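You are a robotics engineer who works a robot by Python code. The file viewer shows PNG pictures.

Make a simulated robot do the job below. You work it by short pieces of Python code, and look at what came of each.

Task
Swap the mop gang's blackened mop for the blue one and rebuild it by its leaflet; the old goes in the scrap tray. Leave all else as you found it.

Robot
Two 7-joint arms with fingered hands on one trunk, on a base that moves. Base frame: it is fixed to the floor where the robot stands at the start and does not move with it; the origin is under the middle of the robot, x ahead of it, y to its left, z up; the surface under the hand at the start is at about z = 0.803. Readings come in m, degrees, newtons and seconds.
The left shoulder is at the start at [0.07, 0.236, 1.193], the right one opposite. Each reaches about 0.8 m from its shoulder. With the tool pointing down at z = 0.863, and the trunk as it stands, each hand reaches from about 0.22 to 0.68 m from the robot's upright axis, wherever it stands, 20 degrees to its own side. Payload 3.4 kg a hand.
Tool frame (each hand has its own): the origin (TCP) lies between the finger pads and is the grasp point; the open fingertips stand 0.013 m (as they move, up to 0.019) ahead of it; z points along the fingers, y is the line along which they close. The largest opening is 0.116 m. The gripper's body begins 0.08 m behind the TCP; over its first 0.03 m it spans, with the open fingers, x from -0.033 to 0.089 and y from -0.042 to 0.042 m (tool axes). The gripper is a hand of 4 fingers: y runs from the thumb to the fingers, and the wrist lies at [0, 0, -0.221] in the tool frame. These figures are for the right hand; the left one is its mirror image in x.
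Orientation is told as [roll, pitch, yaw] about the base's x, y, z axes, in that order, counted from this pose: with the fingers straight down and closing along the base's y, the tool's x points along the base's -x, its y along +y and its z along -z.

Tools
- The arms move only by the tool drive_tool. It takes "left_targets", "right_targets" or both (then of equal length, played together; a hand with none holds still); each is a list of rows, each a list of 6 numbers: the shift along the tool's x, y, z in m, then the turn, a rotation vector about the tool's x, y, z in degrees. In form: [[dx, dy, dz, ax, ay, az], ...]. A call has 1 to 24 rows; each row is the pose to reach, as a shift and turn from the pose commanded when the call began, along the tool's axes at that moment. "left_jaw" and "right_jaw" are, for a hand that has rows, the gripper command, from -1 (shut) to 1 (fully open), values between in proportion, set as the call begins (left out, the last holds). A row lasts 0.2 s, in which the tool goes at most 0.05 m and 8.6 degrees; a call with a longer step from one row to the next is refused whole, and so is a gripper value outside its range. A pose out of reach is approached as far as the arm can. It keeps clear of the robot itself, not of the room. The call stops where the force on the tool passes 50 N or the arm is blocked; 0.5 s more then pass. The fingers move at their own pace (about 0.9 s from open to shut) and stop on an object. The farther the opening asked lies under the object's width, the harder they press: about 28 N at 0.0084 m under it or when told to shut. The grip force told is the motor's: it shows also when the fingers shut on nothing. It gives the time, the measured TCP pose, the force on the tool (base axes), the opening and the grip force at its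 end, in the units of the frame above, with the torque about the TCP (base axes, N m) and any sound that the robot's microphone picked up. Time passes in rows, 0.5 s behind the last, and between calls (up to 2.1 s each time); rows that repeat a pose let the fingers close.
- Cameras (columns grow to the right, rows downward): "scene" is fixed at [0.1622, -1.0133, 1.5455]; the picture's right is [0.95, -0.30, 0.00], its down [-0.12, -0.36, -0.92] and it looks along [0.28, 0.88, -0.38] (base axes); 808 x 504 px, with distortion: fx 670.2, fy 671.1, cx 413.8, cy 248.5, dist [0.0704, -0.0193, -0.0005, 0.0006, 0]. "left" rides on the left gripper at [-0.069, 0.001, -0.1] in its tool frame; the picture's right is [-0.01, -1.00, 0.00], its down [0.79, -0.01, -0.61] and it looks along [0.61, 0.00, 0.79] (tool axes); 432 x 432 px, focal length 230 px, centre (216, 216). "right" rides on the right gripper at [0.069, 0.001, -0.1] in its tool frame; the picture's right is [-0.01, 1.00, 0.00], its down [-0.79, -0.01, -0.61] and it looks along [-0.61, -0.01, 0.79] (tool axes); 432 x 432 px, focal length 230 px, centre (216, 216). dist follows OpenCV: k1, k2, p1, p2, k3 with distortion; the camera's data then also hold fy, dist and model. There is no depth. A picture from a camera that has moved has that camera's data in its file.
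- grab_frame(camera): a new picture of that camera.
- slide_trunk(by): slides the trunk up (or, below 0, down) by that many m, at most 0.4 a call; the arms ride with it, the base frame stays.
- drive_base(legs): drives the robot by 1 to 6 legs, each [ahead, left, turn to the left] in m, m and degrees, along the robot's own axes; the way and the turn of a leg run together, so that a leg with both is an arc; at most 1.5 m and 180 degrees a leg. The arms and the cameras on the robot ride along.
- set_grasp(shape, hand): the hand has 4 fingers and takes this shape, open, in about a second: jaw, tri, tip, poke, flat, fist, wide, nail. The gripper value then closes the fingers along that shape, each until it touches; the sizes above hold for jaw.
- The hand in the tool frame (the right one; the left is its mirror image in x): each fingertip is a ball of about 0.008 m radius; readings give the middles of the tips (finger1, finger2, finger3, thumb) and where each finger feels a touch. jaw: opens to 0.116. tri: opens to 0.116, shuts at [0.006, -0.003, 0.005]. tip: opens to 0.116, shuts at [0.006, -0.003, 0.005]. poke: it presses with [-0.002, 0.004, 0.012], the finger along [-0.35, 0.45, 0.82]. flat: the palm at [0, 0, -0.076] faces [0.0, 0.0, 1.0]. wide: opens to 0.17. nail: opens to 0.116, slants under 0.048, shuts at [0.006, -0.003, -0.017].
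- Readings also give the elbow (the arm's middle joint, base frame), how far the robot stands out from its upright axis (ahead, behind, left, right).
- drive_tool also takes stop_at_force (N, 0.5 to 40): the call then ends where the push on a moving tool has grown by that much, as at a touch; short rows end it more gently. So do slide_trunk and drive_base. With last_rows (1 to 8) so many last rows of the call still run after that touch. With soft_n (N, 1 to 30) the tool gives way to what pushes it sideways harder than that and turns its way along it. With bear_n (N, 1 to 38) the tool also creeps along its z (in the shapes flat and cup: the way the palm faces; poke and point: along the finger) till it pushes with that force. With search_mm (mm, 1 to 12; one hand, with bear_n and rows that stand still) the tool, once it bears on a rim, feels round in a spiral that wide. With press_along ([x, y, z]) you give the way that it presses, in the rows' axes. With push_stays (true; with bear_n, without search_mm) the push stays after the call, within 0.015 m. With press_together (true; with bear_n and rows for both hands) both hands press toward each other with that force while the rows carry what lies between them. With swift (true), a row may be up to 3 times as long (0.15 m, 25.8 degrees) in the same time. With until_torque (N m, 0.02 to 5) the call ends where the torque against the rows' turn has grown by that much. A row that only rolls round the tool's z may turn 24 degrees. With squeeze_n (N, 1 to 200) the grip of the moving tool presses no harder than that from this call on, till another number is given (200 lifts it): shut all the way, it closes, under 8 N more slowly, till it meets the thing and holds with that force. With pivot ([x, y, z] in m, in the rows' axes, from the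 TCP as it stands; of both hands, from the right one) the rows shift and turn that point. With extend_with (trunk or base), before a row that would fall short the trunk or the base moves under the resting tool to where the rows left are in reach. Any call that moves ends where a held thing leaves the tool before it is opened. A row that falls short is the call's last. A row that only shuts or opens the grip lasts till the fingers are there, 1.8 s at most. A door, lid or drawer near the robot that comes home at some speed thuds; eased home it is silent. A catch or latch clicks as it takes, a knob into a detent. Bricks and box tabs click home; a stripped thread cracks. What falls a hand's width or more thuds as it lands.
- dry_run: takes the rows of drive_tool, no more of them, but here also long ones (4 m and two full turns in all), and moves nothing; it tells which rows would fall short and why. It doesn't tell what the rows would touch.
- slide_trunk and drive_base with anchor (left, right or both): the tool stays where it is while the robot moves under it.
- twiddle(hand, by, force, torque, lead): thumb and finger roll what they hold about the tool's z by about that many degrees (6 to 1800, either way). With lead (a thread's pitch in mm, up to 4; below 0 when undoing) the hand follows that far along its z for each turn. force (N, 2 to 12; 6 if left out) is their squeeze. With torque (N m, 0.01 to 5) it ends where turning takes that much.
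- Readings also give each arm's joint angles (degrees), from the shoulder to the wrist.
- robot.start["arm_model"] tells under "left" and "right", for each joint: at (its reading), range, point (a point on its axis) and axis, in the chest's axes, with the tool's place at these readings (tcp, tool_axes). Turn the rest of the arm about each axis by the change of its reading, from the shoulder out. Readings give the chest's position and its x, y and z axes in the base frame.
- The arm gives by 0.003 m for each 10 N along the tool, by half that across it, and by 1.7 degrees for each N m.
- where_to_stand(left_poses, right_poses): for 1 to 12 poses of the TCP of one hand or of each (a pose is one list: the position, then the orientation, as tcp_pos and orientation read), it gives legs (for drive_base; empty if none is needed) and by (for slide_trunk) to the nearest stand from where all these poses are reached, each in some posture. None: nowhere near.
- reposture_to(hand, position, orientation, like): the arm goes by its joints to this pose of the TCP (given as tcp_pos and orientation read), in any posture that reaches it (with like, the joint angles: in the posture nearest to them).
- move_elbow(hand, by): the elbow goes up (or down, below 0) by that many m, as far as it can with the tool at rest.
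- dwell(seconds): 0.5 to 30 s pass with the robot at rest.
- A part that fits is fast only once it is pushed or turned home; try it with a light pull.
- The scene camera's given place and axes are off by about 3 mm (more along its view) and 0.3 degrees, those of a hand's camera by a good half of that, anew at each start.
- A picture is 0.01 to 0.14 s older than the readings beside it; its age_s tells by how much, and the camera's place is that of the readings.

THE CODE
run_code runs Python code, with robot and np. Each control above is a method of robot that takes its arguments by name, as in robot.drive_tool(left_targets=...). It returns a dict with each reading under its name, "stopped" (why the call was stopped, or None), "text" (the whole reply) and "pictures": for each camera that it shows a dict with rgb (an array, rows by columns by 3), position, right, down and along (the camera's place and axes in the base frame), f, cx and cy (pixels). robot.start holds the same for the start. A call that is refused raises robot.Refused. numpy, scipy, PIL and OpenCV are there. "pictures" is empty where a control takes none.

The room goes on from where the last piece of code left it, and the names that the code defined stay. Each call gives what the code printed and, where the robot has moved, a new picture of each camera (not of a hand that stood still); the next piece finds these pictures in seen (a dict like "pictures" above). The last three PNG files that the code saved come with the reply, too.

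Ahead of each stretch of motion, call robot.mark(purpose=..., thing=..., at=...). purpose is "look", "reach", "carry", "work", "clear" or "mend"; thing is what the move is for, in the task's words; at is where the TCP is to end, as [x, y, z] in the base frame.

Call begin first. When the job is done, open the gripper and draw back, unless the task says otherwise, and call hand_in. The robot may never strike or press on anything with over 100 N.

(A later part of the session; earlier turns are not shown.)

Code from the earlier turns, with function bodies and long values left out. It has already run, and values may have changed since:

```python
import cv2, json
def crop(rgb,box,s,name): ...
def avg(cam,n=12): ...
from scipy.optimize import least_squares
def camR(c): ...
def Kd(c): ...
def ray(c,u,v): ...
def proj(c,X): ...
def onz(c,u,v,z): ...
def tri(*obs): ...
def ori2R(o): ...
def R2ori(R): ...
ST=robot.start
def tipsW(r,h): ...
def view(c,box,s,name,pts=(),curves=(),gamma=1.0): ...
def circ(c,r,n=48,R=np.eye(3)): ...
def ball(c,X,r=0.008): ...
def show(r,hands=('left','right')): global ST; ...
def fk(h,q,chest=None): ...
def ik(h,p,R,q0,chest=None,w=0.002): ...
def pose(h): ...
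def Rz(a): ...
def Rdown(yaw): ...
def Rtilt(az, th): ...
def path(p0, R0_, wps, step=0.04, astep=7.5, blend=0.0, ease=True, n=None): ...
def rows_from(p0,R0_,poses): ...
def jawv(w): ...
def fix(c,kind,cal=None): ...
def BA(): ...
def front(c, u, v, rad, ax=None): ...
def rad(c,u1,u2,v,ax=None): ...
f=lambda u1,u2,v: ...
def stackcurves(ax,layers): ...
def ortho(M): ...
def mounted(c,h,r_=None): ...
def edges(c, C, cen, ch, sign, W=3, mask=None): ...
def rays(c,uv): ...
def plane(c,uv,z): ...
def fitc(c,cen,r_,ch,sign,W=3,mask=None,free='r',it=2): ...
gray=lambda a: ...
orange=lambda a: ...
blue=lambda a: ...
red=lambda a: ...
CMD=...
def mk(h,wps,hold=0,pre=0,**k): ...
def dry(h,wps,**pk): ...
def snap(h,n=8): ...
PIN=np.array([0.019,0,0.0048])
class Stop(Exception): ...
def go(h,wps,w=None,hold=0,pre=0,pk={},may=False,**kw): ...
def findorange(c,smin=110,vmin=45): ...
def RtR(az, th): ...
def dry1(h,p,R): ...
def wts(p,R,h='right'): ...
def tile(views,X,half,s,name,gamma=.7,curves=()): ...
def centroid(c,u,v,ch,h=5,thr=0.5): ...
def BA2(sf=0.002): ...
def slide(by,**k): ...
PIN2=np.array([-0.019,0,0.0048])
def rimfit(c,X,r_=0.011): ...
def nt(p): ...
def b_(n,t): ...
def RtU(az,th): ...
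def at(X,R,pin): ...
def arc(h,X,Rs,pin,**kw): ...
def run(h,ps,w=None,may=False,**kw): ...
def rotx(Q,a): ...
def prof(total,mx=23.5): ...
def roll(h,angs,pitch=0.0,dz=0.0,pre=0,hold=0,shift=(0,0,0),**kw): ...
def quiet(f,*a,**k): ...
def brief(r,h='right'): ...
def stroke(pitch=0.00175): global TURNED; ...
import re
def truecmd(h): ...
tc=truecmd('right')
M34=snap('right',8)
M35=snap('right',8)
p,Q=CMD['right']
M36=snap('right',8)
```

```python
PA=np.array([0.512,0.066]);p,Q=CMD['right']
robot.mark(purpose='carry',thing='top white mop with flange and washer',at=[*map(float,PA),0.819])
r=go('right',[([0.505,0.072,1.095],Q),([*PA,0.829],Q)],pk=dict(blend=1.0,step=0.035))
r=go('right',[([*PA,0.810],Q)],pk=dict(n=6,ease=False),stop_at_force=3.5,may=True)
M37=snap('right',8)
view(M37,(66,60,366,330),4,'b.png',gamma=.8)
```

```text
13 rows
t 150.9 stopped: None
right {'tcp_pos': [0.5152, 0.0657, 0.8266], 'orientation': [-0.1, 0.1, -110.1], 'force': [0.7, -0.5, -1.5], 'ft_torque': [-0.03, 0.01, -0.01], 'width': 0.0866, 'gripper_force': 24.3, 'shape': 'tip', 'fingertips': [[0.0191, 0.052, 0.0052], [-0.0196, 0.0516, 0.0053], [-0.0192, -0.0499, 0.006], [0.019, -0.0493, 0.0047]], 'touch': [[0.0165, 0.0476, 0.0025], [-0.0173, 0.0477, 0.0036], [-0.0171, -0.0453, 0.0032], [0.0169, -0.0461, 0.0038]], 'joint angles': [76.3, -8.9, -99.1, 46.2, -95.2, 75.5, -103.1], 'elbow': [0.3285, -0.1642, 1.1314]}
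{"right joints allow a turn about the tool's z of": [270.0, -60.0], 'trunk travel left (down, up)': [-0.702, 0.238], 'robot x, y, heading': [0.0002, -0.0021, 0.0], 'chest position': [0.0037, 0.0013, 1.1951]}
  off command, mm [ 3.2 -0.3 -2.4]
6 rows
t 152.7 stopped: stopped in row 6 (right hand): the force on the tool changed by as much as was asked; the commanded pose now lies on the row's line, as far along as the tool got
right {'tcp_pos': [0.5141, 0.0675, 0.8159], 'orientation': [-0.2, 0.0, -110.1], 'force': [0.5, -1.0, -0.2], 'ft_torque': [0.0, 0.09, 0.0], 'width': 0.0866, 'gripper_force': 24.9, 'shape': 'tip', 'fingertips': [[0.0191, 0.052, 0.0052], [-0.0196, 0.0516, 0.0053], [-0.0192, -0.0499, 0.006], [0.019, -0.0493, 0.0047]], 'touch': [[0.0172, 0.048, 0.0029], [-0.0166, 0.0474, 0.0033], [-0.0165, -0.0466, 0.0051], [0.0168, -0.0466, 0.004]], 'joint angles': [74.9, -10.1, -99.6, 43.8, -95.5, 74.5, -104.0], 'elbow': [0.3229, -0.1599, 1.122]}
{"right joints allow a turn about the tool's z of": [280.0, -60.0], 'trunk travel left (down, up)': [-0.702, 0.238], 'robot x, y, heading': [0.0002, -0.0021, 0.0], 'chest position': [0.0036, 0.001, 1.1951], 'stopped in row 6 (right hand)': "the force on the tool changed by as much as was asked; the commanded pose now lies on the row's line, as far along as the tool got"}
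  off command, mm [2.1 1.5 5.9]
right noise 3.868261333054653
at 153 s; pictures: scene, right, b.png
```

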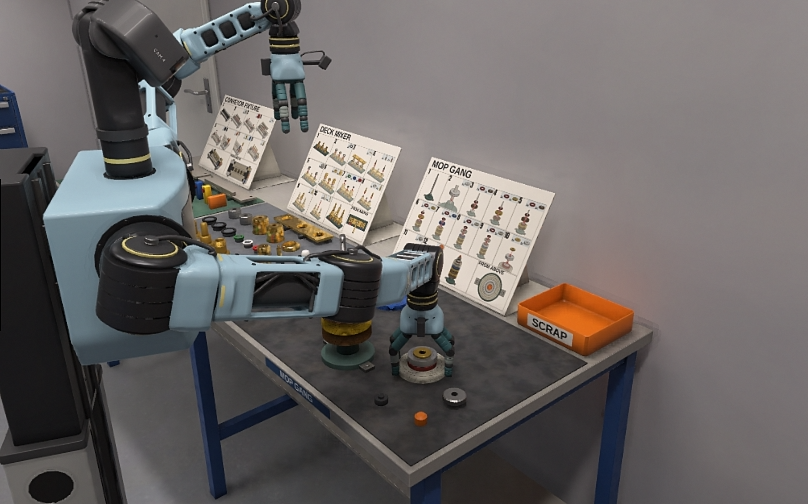

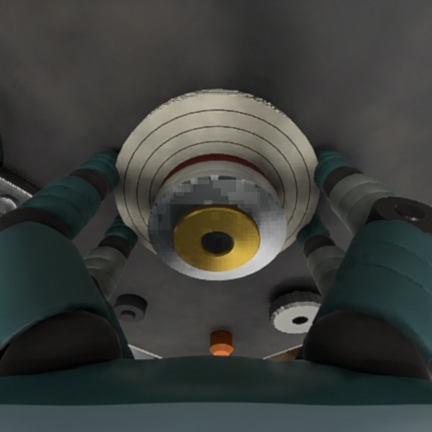

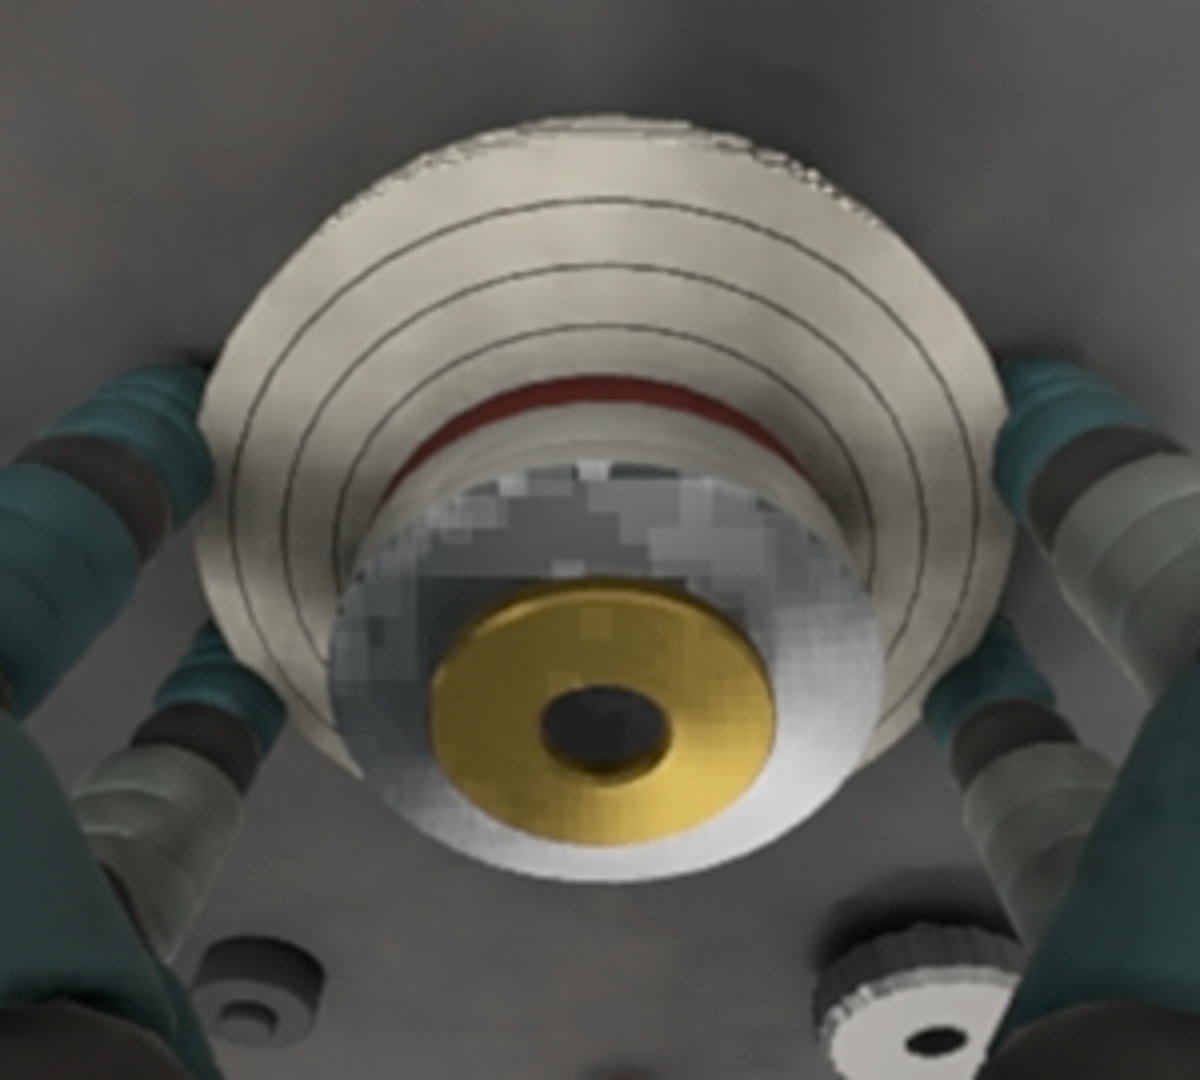

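```python
AP=dict(tcp=pose('right'),img=M37)
AXS=np.array([0.385,0.1645]); BL=np.array([0.535,0.369])
qL=ST['left_joint angles'];qR=ST['right_joint angles']
for az in (-55,-70,-85):
  for X in ([*AXS,0.98],[*AXS,1.095],[*(AXS-0.08*np.array([np.cos(np.radians(az)),np.sin(np.radians(az))])),1.0]):
    p,R=at(X,RtU(az,48),PIN2); q,e=ik('left',p,R,[10,70,10,120,-70,70,40]); J=fk('left',q)[2]
    print('L',az,np.round(X,3),q.round(0),round(e,1),J[3],dry1('left',p,R).split('\n')[0][:110])
for az,X in ((-20,[*BL,0.84]),(-40,[*BL,0.84]),(-30,[*b_(0.47,0.24),0.814]),(-60,[*b_(0.47,0.24),0.814]),(-70,[*b_(0.45,0.2),0.814])):
    p,R=at(X,RtU(az,48),PIN2); q,e=ik('left',p,R,[10,70,10,120,-70,70,40]); J=fk('left',q)[2]
    print('L',az,np.round(X,3),q.round(0),round(e,1),J[3],dry1('left',p,R).split('\n')[0][:110])
for az in (50,65,80):
  for X in ([*AXS,0.956],[*AXS,1.095],[*(AXS-0.16*np.array([np.cos(np.radians(az)),np.sin(np.radians(az))])),1.0]):
    p,R=at(X,RtR(az,48),PIN); q,e=ik('right',p,R,[90,10,-90,90,-70,70,120]); J=fk('right',q)[2]
    print('R',az,np.round(X,3),q.round(0),round(e,1),J[3])
```

```text
L -55 [0.385 0.164 0.98 ] [-64.  88.  52. 142. -94.  36.  82.] 5.5 [0.0901 0.5095 1.1848] every row is in reach
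L -55 [0.385 0.164 1.095] [-64.  89.  80. 142. -74.  53.  86.] 2.3 [0.093  0.5094 1.2005] every row is in reach
L -55 [0.339 0.23  1.   ] [-64.  64.  61. 142. -74.  54.  55.] 20.2 [-0.0088  0.4927  1.1407] left hand would fall short: row 1 (row 1: joint 4 at its end (1 is at the shoulder); short by 0.018 m and 8.0 
L -70 [0.385 0.164 0.98 ] [ -5.  68.   1. 135. -85.  60.  58.] 0.0 [0.0907 0.4887 1.0901] every row is in reach
L -70 [0.385 0.164 1.095] [ 22.  73.  -3. 134. -71.  70.  69.] 0.0 [0.1288 0.4958 1.1286] every row is in reach
L -70 [0.358 0.24  1.   ] [-21.  52.  31. 134. -80.  82.  47.] 0.0 [0.037  0.4591 1.0391] every row is in reach
L -85 [0.385 0.164 0.98 ] [ 10.  63. -10. 126. -77.  73.  42.] 0.0 [0.1206 0.4761 1.0719] every row is in reach
L -85 [0.385 0.164 1.095] [ 32.  62. -10. 125. -67.  84.  56.] 0.0 [0.1656 0.4745 1.0977] every row is in reach
L -85 [0.378 0.244 1.   ] [ -8.  65.  15. 120. -67.  83.  32.] 0.0 [0.0842 0.4861 1.0831] every row is in reach
L -20 [0.535 0.369 0.84 ] [  -5.   47.    1.  100. -119.   47.   71.] 0.0 [0.0844 0.4361 1.0078] every row is in reach
L -40 [0.535 0.369 0.84 ] [  5.  55.  -8.  87. -89.  52.  39.] 0.0 [0.113  0.4566 1.0373] every row is in reach
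L -30 [0.337 0.406 0.814] [-47.  29.  38. 116. -95.  55.  30.] 0.0 [-0.0822  0.3836  1.0215] every row is in reach
L -60 [0.337 0.406 0.814] [-37.  44.  33.  99. -79.  75.   5.] 0.0 [-0.0219  0.4352  1.0308] every row is in reach
L -70 [0.335 0.361 0.814] [-36.  47.  26. 103. -78.  76.   3.] 0.0 [-0.0112  0.4444  1.0366] every row is in reach
R 50 [0.385 0.164 0.956] [  78.   10.  -95.  114. -147.   64.  156.] 0.0 [ 0.3386 -0.2544  1.1338]
R 50 [0.385 0.164 1.095] [  99.    9.  -85.  115. -121.   67.  154.] 0.0 [ 0.3416 -0.2535  1.2417]
R 50 [0.282 0.042 1.   ] [  44.   16.  -70.  142. -156.   97.  135.] 42.6 [ 0.266  -0.2878  1.008 ]
R 65 [0.385 0.164 0.956] [  76.   15.  -92.  113. -136.   51.  134.] 0.0 [ 0.3346 -0.2807  1.1297]
R 65 [0.385 0.164 1.095] [  97.   15.  -84.  113. -111.   56.  133.] 0.0 [ 0.3404 -0.279   1.2314]
R 65 [0.317 0.019 1.   ] [  50.   40.  -62.  142. -127.   69.  114.] 23.9 [ 0.2521 -0.3942  1.0606]
R 80 [0.385 0.164 0.956] [  81.   17.  -95.  108. -114.   39.  108.] 0.0 [ 0.3368 -0.2913  1.1497]
R 80 [0.385 0.164 1.095] [ 95.  17. -83. 108. -94.  50. 106.] 0.0 [ 0.3394 -0.2904  1.2225]
R 80 [0.357 0.007 1.   ] [ 83.  54. -90. 135. -97.  41.  91.] 0.0 [ 0.254  -0.4411  1.1739]
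at 153 s; pictures: scene
```

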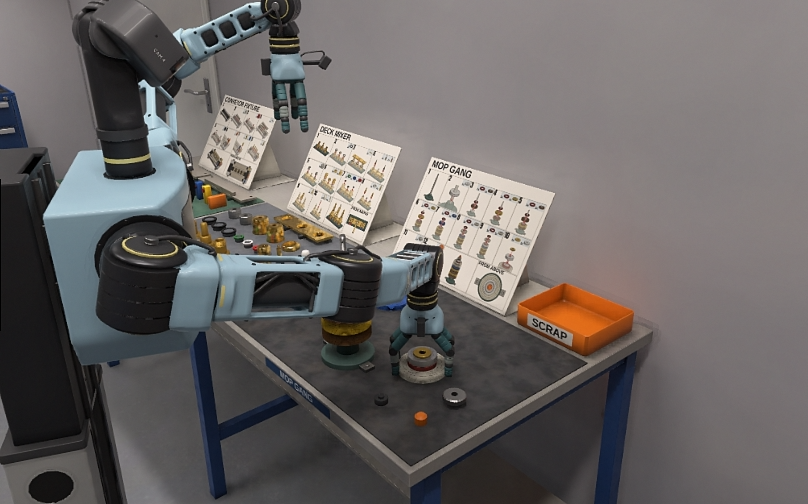

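```python
def dirv(az): return np.array([np.cos(np.radians(az)),np.sin(np.radians(az)),0])
def plan2(wl,wr,pkl={},pkr={},prel=0,prer=0):
    nl=len(path(*CMD['left'],wl,**pkl))+prel; nr=len(path(*CMD['right'],wr,**pkr))+prer; n=max(nl,nr)
    pl=[CMD['left']]*prel+path(*CMD['left'],wl,**{**pkl,'n':n-prel}); pr=[CMD['right']]*prer+path(*CMD['right'],wr,**{**pkr,'n':n-prer})
    return pl,pr
def dry2(pl,pr): return robot.dry_run(left_targets=rows_from(*CMD['left'],pl),right_targets=rows_from(*CMD['right'],pr))['text']
def run2(pl,pr,wl=None,wr=None,**kw):
    a=dict(left_targets=rows_from(*CMD['left'],pl),right_targets=rows_from(*CMD['right'],pr))
    if wl is not None:a['left_jaw']=jawv(wl)
    if wr is not None:a['right_jaw']=jawv(wr)
    r=robot.drive_tool(**a,**kw); show(r)
    for h,ps in(('left',pl),('right',pr)):
        print(h,'off',((pose(h)[0]-ps[-1][0])*1000).round(1)); CMD[h]=ps[-1] if r['stopped'] is None else pose(h)
    if r['stopped']: raise Stop(r['stopped'])
    return r
for h in CMD: CMD[h]=(truecmd(h),CMD[h][1])
AZL=-80;TH=48;QL=RtU(AZL,TH);AZR=85;QR=RtR(AZR,TH)
p,Q=CMD['right']
wl=[at(np.r_[AXS,1.005]-0.075*dirv(AZL),QL,PIN2)]
wr=[(p+[0,0,0.075],Q),(np.array([0.47,0.01,0.99]),RtR(170,20)),at(np.r_[AXS,1.0]-0.18*dirv(AZR),QR,PIN)]
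pl,pr=plan2(wl,wr,pkr=dict(astep=8.4,step=0.045,blend=0.5,ease=False),prer=1)
t=dry2(pl,pr);print(len(pl),t)
```

```text
24 every row is in reach
left fingertips at the last pose, as now bent (base frame): [[0.307, 0.226, 1.005], [0.311, 0.201, 1.033], [0.441, 0.224, 1.033], [0.437, 0.249, 1.005]]
right fingertips at the last pose, as now bent (base frame): [[0.317, -0.011, 0.999], [0.319, 0.014, 1.027], [0.421, 0.006, 1.027], [0.418, -0.02, 0.999]]
at 153 s; pictures: scene
```

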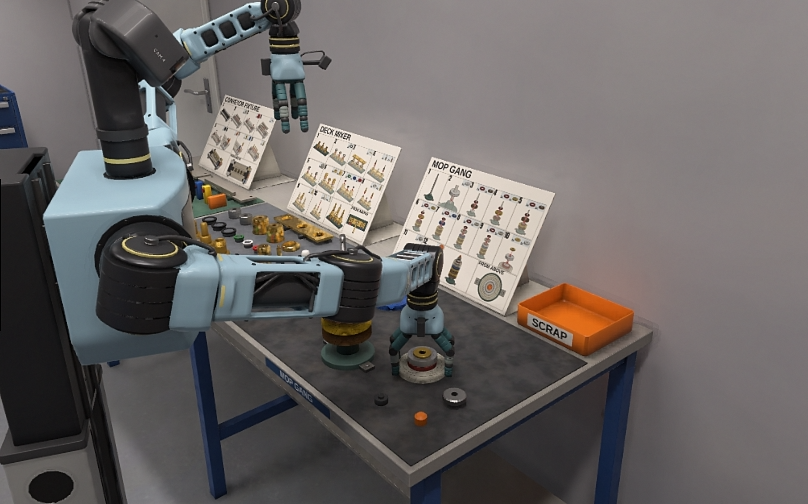

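```python
pl,pr=plan2(wl,wr,pkr=dict(astep=8.4,step=0.045,blend=0.5,ease=False),prer=1,prel=1)
robot.mark(purpose='reach',thing='second white mop',at=list(map(float,pl[-1][0])))
r=run2(pl,pr,wr=0.116)
L1=snap('left',12);M38=snap('right',12)
view(L1,(96,60,336,300),4,'a.png',gamma=.8,curves=stackcurves(AXS,[(0.9865,.0506),(0.9725,.0506),(0.9625,.0506),(0.996,.0285)]))
view(M38,(116,100,316,330),5,'b.png',gamma=.8,curves=stackcurves(AXS,[(0.9865,.0506),(0.9725,.0506),(0.9625,.0506),(0.996,.0285)]))
```

```text
t 159.1 stopped: None
left {'tcp_pos': [0.3754, 0.2284, 1.0196], 'orientation': [0.4, 48.2, 100.2], 'force': [-0.5, 0.7, -1.2], 'ft_torque': [0.01, 0.03, 0.01], 'width': 0.116, 'gripper_force': 0.0, 'shape': 'jaw', 'fingertips': [[-0.0194, 0.0667, 0.0046], [0.0186, 0.066, 0.0043], [0.0192, -0.066, 0.0047], [-0.0192, -0.0665, 0.005]], 'joint angles': [7.2, 111.8, -22.8, 125.5, -25.6, 46.7, 5.3], 'elbow': [0.0859, 0.4928, 1.289]}
right {'tcp_pos': [0.369, -0.0078, 1.0164], 'orientation': [-0.3, -48.3, 85.3], 'force': [0.2, -0.3, 0.1], 'ft_torque': [0.01, -0.02, -0.02], 'width': 0.1156, 'gripper_force': 0.1, 'shape': 'tip', 'fingertips': [[0.0187, 0.0659, 0.0051], [-0.0195, 0.0657, 0.0049], [-0.0188, -0.066, 0.0054], [0.0189, -0.0663, 0.0049]], 'joint angles': [74.9, 58.2, -80.8, 131.4, -85.3, 45.6, 72.1], 'elbow': [0.2366, -0.4501, 1.1569]}
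{"left joints allow a turn about the tool's z of": [190.0, -210.0], "right joints allow a turn about the tool's z of": [100.0, -240.0], 'trunk travel left (down, up)': [-0.702, 0.238], 'robot x, y, heading': [0.0002, -0.0021, 0.0], 'chest position': [0.0019, -0.0002, 1.1948]}
left off [ 1.8 -1.  -2.7]
right off [-1.1 -2.1 -0.9]
left noise 4.345808231276839
right noise 2.9595857850390774
at 159 s; pictures: scene, right, left, a.png, b.png
```

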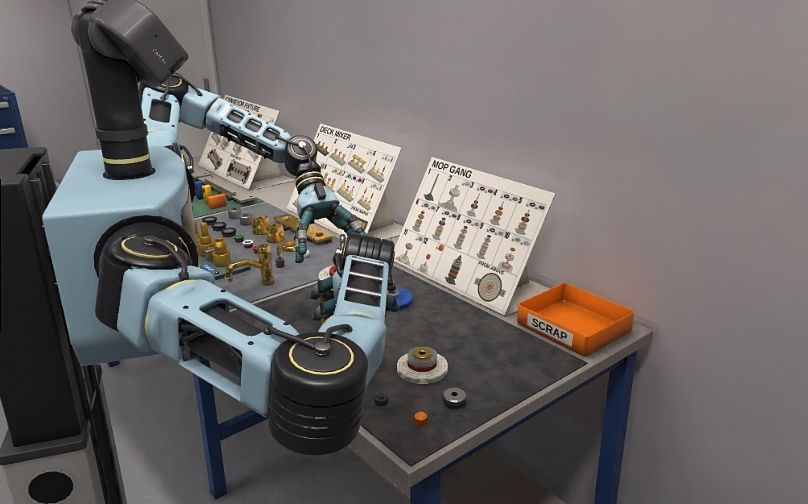

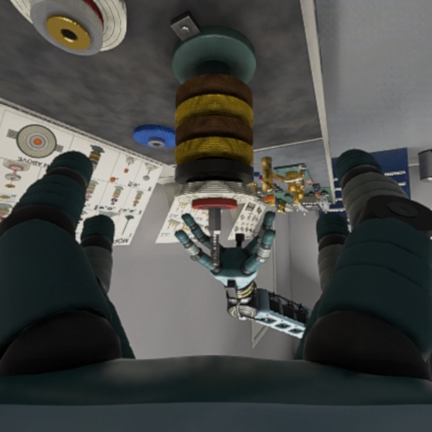

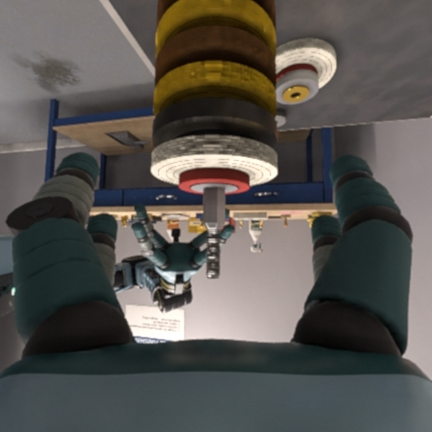

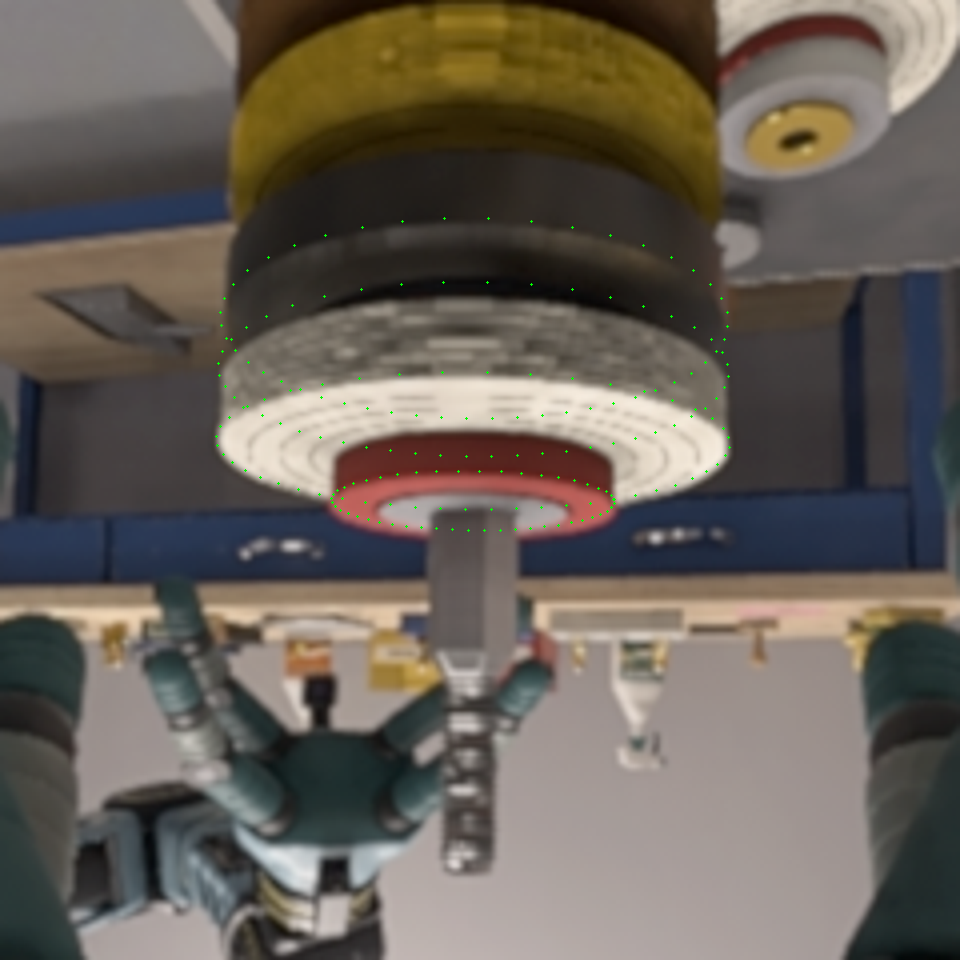

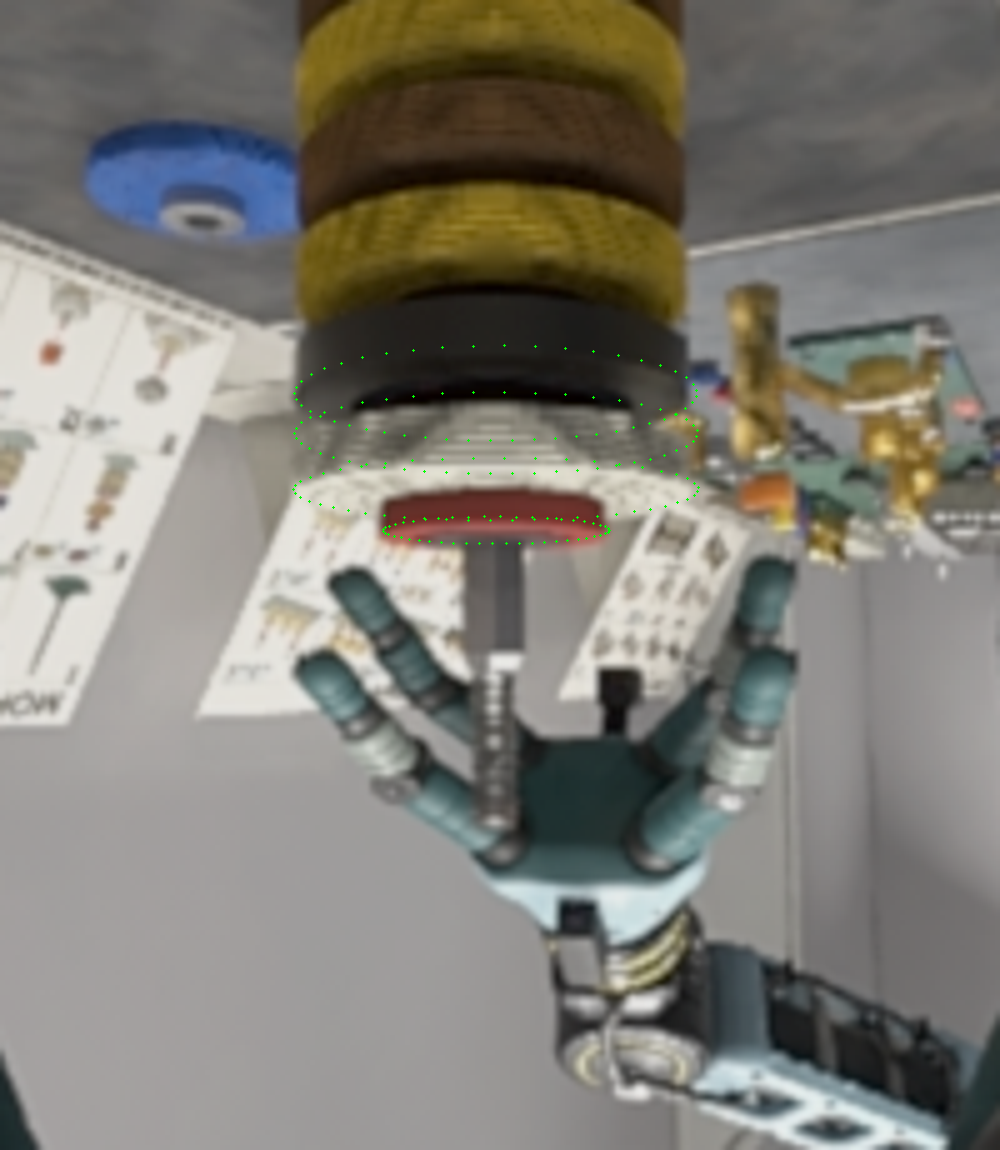

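```python
def fit3(c,cen,r_,ch,sign,W=3,mask=None,it=2,Rm=np.eye(3)):
    # circle of known radius, free centre, residuals in pixels
    cen=np.array(cen,float)
    for _ in range(it):
        e=edges(c,circ(cen,r_,160,Rm),cen,ch,sign,W,mask)
        def f(x):
            P=proj(c,circ(x,r_,720,Rm)); D=e[:,None,:]-P[None]; k=np.argmin((D**2).sum(2),1); t=P[(k+1)%720]-P[k-1]; t/=np.linalg.norm(t,axis=1)[:,None]
            d=e-P[k]; return d[:,0]*t[:,1]-d[:,1]*t[:,0]
        s=least_squares(f,cen,loss='cauchy',f_scale=0.4,x_scale=0.001,diff_step=1e-5); cen=s.x; W=2
    return cen,len(e),round(float(np.median(abs(s.fun))),2)
print(fit3(L1,[*AXS,0.987],.0506,gray,-1,W=3)); print(fit3(L1,[*AXS,0.9965],.0285,lambda a:a[...,0],0,W=2))
print(fit3(M38,[*AXS,0.987],.0506,gray,-1,W=3,mask=lambda a:a[1]<200))
CMD['left']=(truecmd('left'),QL);print(CMD['left'][0],pose('left')[0])
```

```text
(array([0.3853, 0.1635, 0.987 ]), 138, 0.22)
(array([0.3831, 0.1737, 0.9993]), 146, 0.35)
(array([0.3828, 0.1553, 0.9895]), 78, 0.28)
[0.3735 0.2283 1.0223] [0.3754 0.2284 1.0196]
at 159 s; pictures: scene
```

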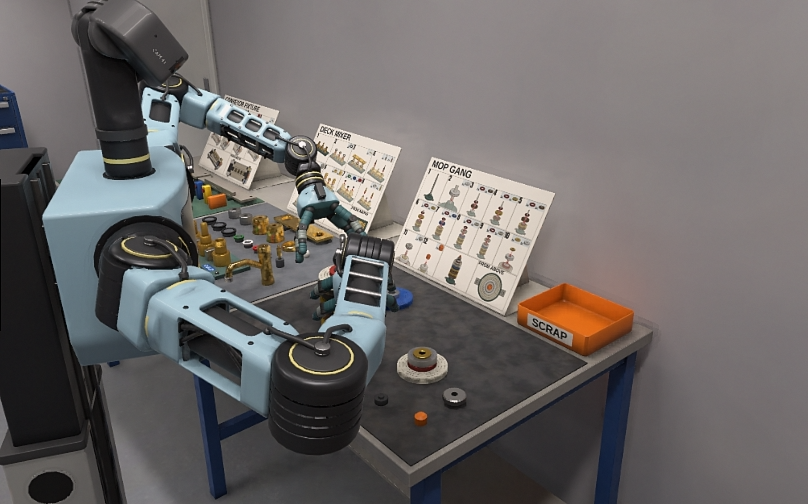

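```python
PINL=np.array([-0.019,0,0.005])
r=go('left',[at([0.3845,0.1645,0.982],QL,PINL)],pk=dict(step=0.022))
L2=snap('left',10);M39=snap('right',10);T=tipsW(ST,'left');print(T,T[[0,3]].mean(0))
print(fit3(L2,[*AXS,0.987],.0506,gray,-1,W=4))
view(L2,(56,70,376,360),3,'a.png',gamma=.8,pts=T)
view(M39,(136,140,296,300),6,'b.png',gamma=.8,pts=T)
```

```text
5 rows
t 161.5 stopped: None
left {'tcp_pos': [0.3869, 0.1563, 1.0], 'orientation': [0.4, 47.9, 100.2], 'force': [-0.1, 0.2, 0.1], 'ft_torque': [-0.01, 0.01, 0.01], 'width': 0.116, 'gripper_force': 0.0, 'shape': 'jaw', 'fingertips': [[-0.0194, 0.0667, 0.0046], [0.0186, 0.066, 0.0043], [0.0192, -0.066, 0.0047], [-0.0192, -0.0665, 0.005]], 'joint angles': [-24.3, 113.5, 7.6, 128.9, -29.7, 32.8, 14.8], 'elbow': [0.1415, 0.484, 1.2866]}
{"left joints allow a turn about the tool's z of": [200.0, -210.0], 'trunk travel left (down, up)': [-0.702, 0.238], 'robot x, y, heading': [0.0002, -0.0021, 0.0], 'chest position': [0.0022, -0.0002, 1.195]}
  off command, mm [0.8 0.7 0.5]
left noise 3.3078671691392296
right noise 4.378637670734217
[[0.3195 0.1543 0.9828]
 [0.3246 0.1295 1.0112]
 [0.4548 0.1515 1.0108]
 [0.4508 0.1767 0.9821]] [0.3851 0.1655 0.9825]
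(array([0.3837, 0.1655, 0.9878]), 125, 0.99)
at 162 s; pictures: scene, left, a.png, b.png
```

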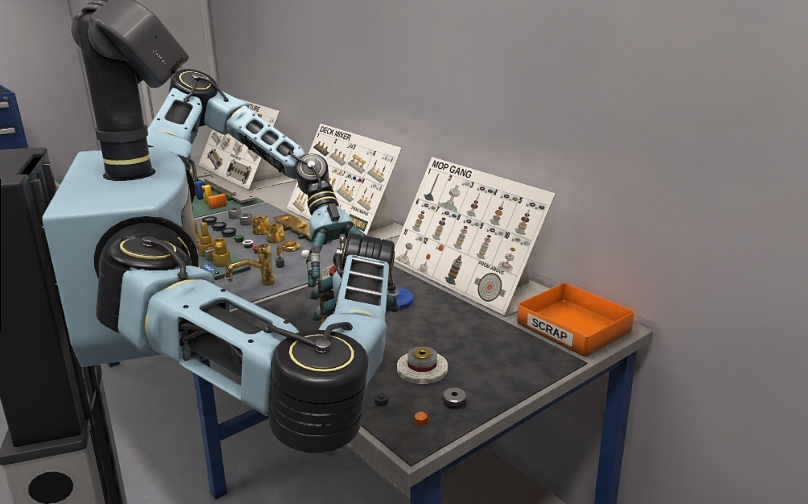

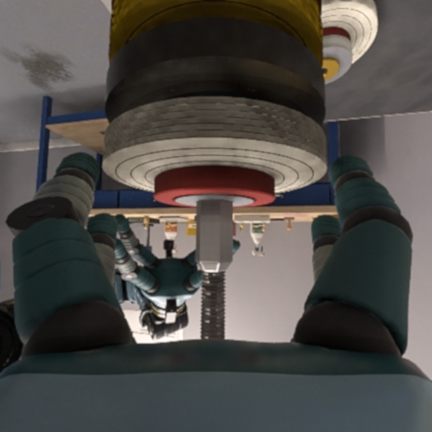

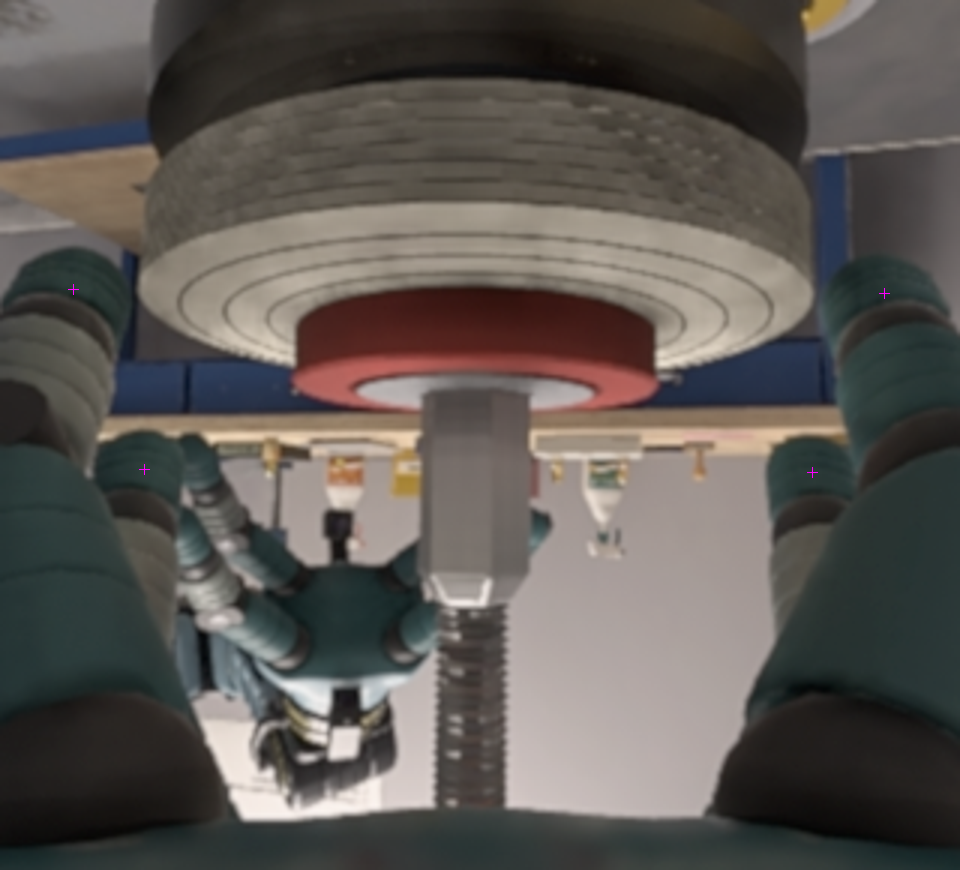

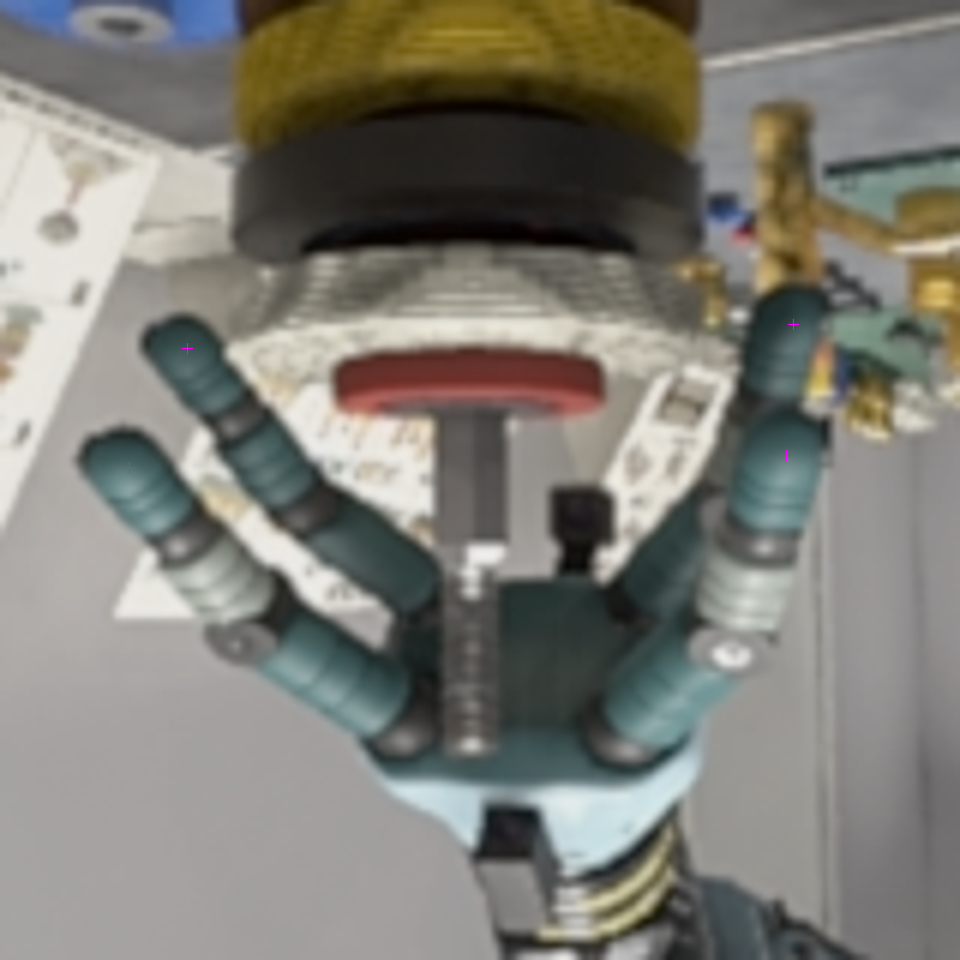

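```python
p,Q=CMD['left']
r=go('left',[(p+0.0015*dirv(AZL)+[0,0,-0.001],Q)],w=0.082,hold=2,squeeze_n=15)
L3=snap('left',8);M40=snap('right',8);T=tipsW(ST,'left');print(T,T[[0,3]].mean(0))
view(L3,(56,70,376,360),3,'a.png',gamma=.8,pts=T)
view(M40,(136,140,296,300),6,'b.png',gamma=.8)
```

```text
3 rows
t 162.7 stopped: None
left {'tcp_pos': [0.3875, 0.1552, 0.9979], 'orientation': [0.3, 48.1, 100.4], 'force': [0.7, 0.1, -0.2], 'mean force': [0.25, 0.5, 0.08], 'ft_torque': [0.02, -0.03, 0.0], 'width': 0.073, 'gripper_force': 7.0, 'shape': 'jaw', 'fingertips': [[-0.0189, 0.0544, 0.0046], [0.0189, 0.027, 0.006], [0.0193, -0.0269, 0.0063], [-0.019, -0.054, 0.0046]], 'touch': [[-0.0181, 0.0508, 0.0009], None, None, [-0.0179, -0.0493, 0.0055]], 'joint angles': [-24.9, 113.7, 8.1, 128.9, -29.6, 32.5, 14.8], 'elbow': [0.1441, 0.485, 1.2855]}
{"left joints allow a turn about the tool's z of": [200.0, -210.0], 'trunk travel left (down, up)': [-0.702, 0.238], 'robot x, y, heading': [0.0002, -0.0021, 0.0], 'chest position': [0.0025, 0.0001, 1.195]}
  off command, mm [ 1.2  1.  -0.6]
left noise 2.657004995227546
right noise 5.095746431849438
[[0.3323 0.1546 0.981 ]
 [0.364  0.1336 1.0081]
 [0.4171 0.1427 1.008 ]
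 [0.439  0.1738 0.9805]] [0.3856 0.1642 0.9807]
at 163 s; pictures: scene, left, a.png, b.png
```

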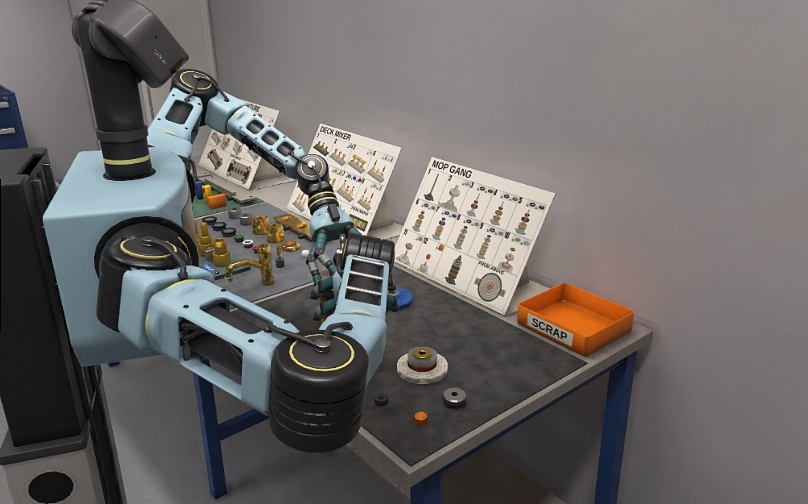

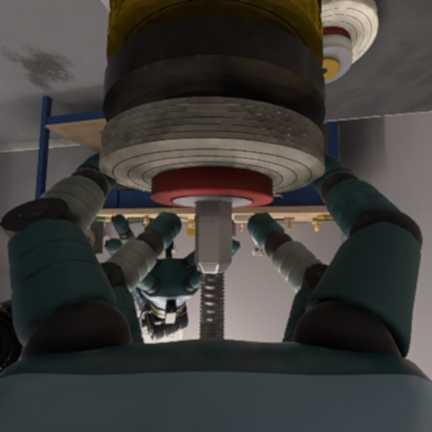

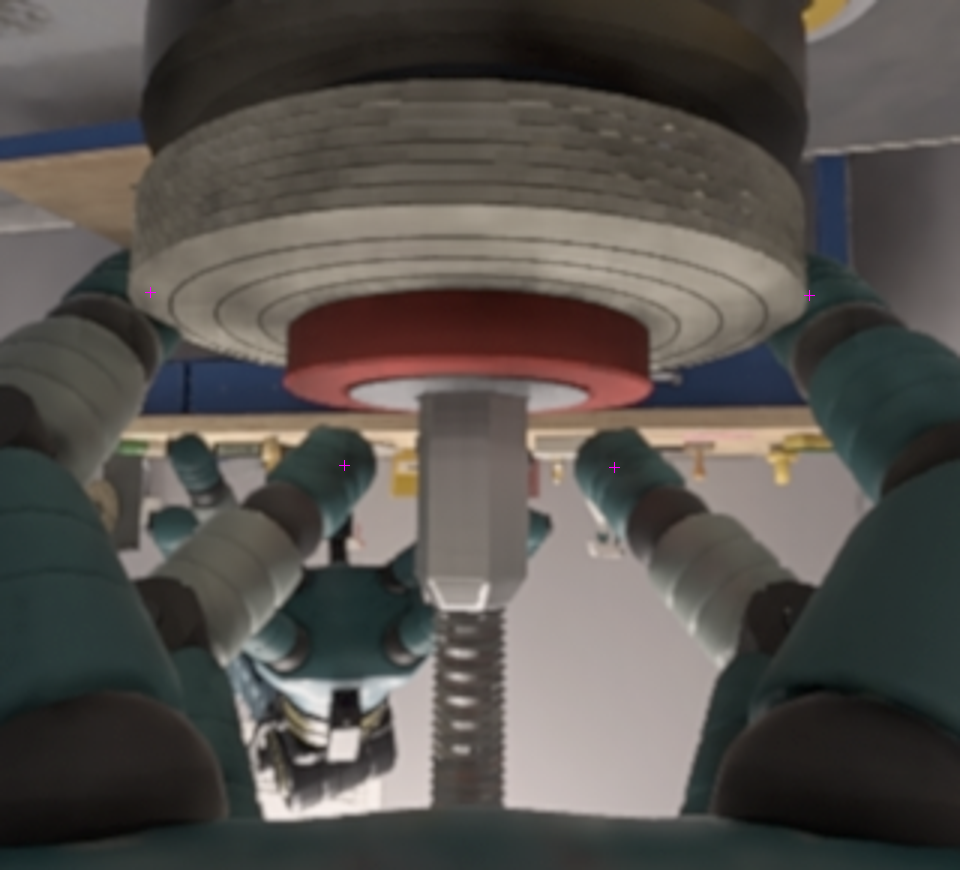

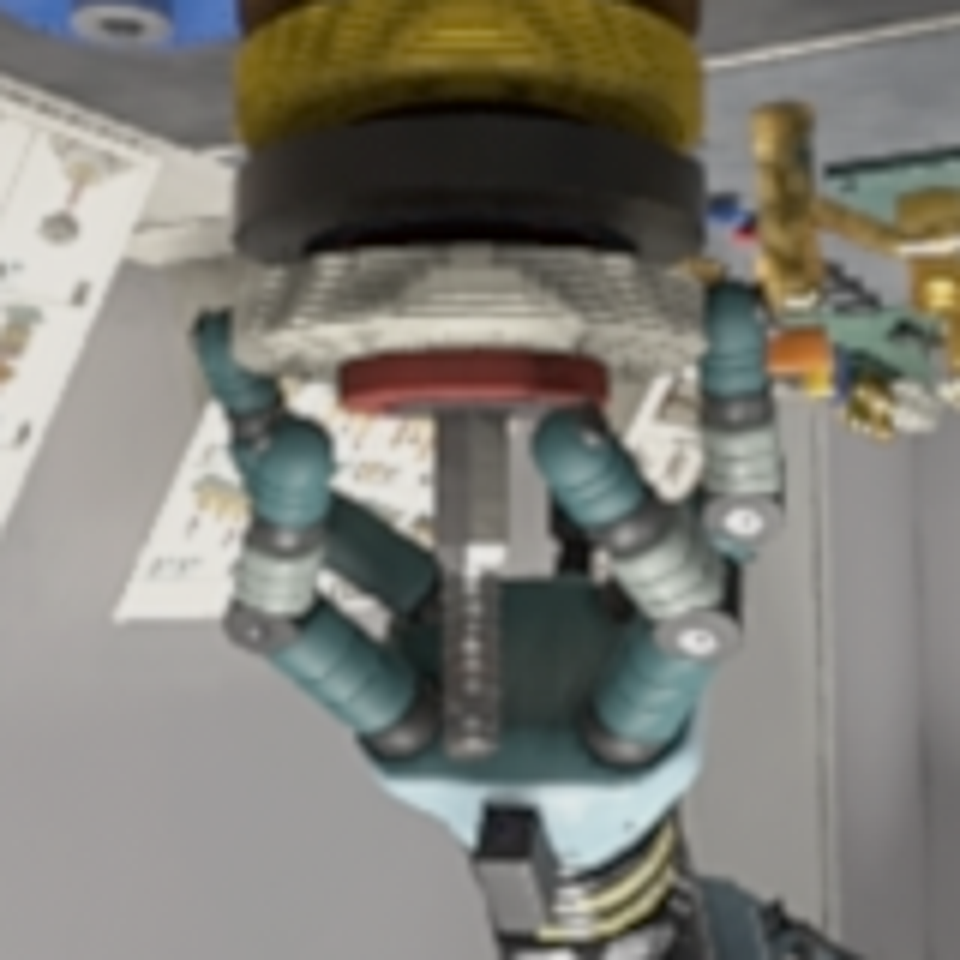

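```python
BG=dict(tcp=pose('left'),cmd=CMD['left'],img=L3)
p,Q=CMD['left']
robot.mark(purpose='work',thing='second white mop',at=list(map(float,p+[0,0,0.11])))
r=go('left',[(p+[0,0,0.066],Q)],pk=dict(n=9,ease=False),stop_at_force=6)
L4=snap('left',8);M41=snap('right',8)
view(L4,(56,70,376,360),3,'a.png',gamma=.8)
view(M41,(136,160,296,320),6,'b.png',gamma=.8)
```

```text
9 rows
t 166.0 stopped: None
left {'tcp_pos': [0.3864, 0.1542, 1.0644], 'orientation': [0.4, 48.0, 100.2], 'force': [0.1, 0.2, -0.1], 'ft_torque': [-0.02, -0.02, 0.02], 'width': 0.0867, 'gripper_force': 5.2, 'shape': 'jaw', 'fingertips': [[-0.0189, 0.0544, 0.0046], [0.0185, 0.042, 0.0063], [0.0187, -0.0427, 0.0062], [-0.0184, -0.0529, 0.0048]], 'touch': [[-0.0185, 0.0513, 0.0011], None, None, [-0.0175, -0.048, 0.0046]], 'joint angles': [-9.7, 115.2, 5.4, 129.9, -26.3, 40.4, 21.6], 'elbow': [0.1184, 0.4829, 1.3093]}
{"left joints allow a turn about the tool's z of": [210.0, -190.0], 'trunk travel left (down, up)': [-0.702, 0.238], 'robot x, y, heading': [0.0002, -0.0021, 0.0], 'chest position': [0.0021, -0.0001, 1.195]}
  off command, mm [ 0.1  0.  -0.1]
left noise 3.3906039557084795
right noise 4.381619863689939
at 166 s; pictures: scene, left, a.png, b.png
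```

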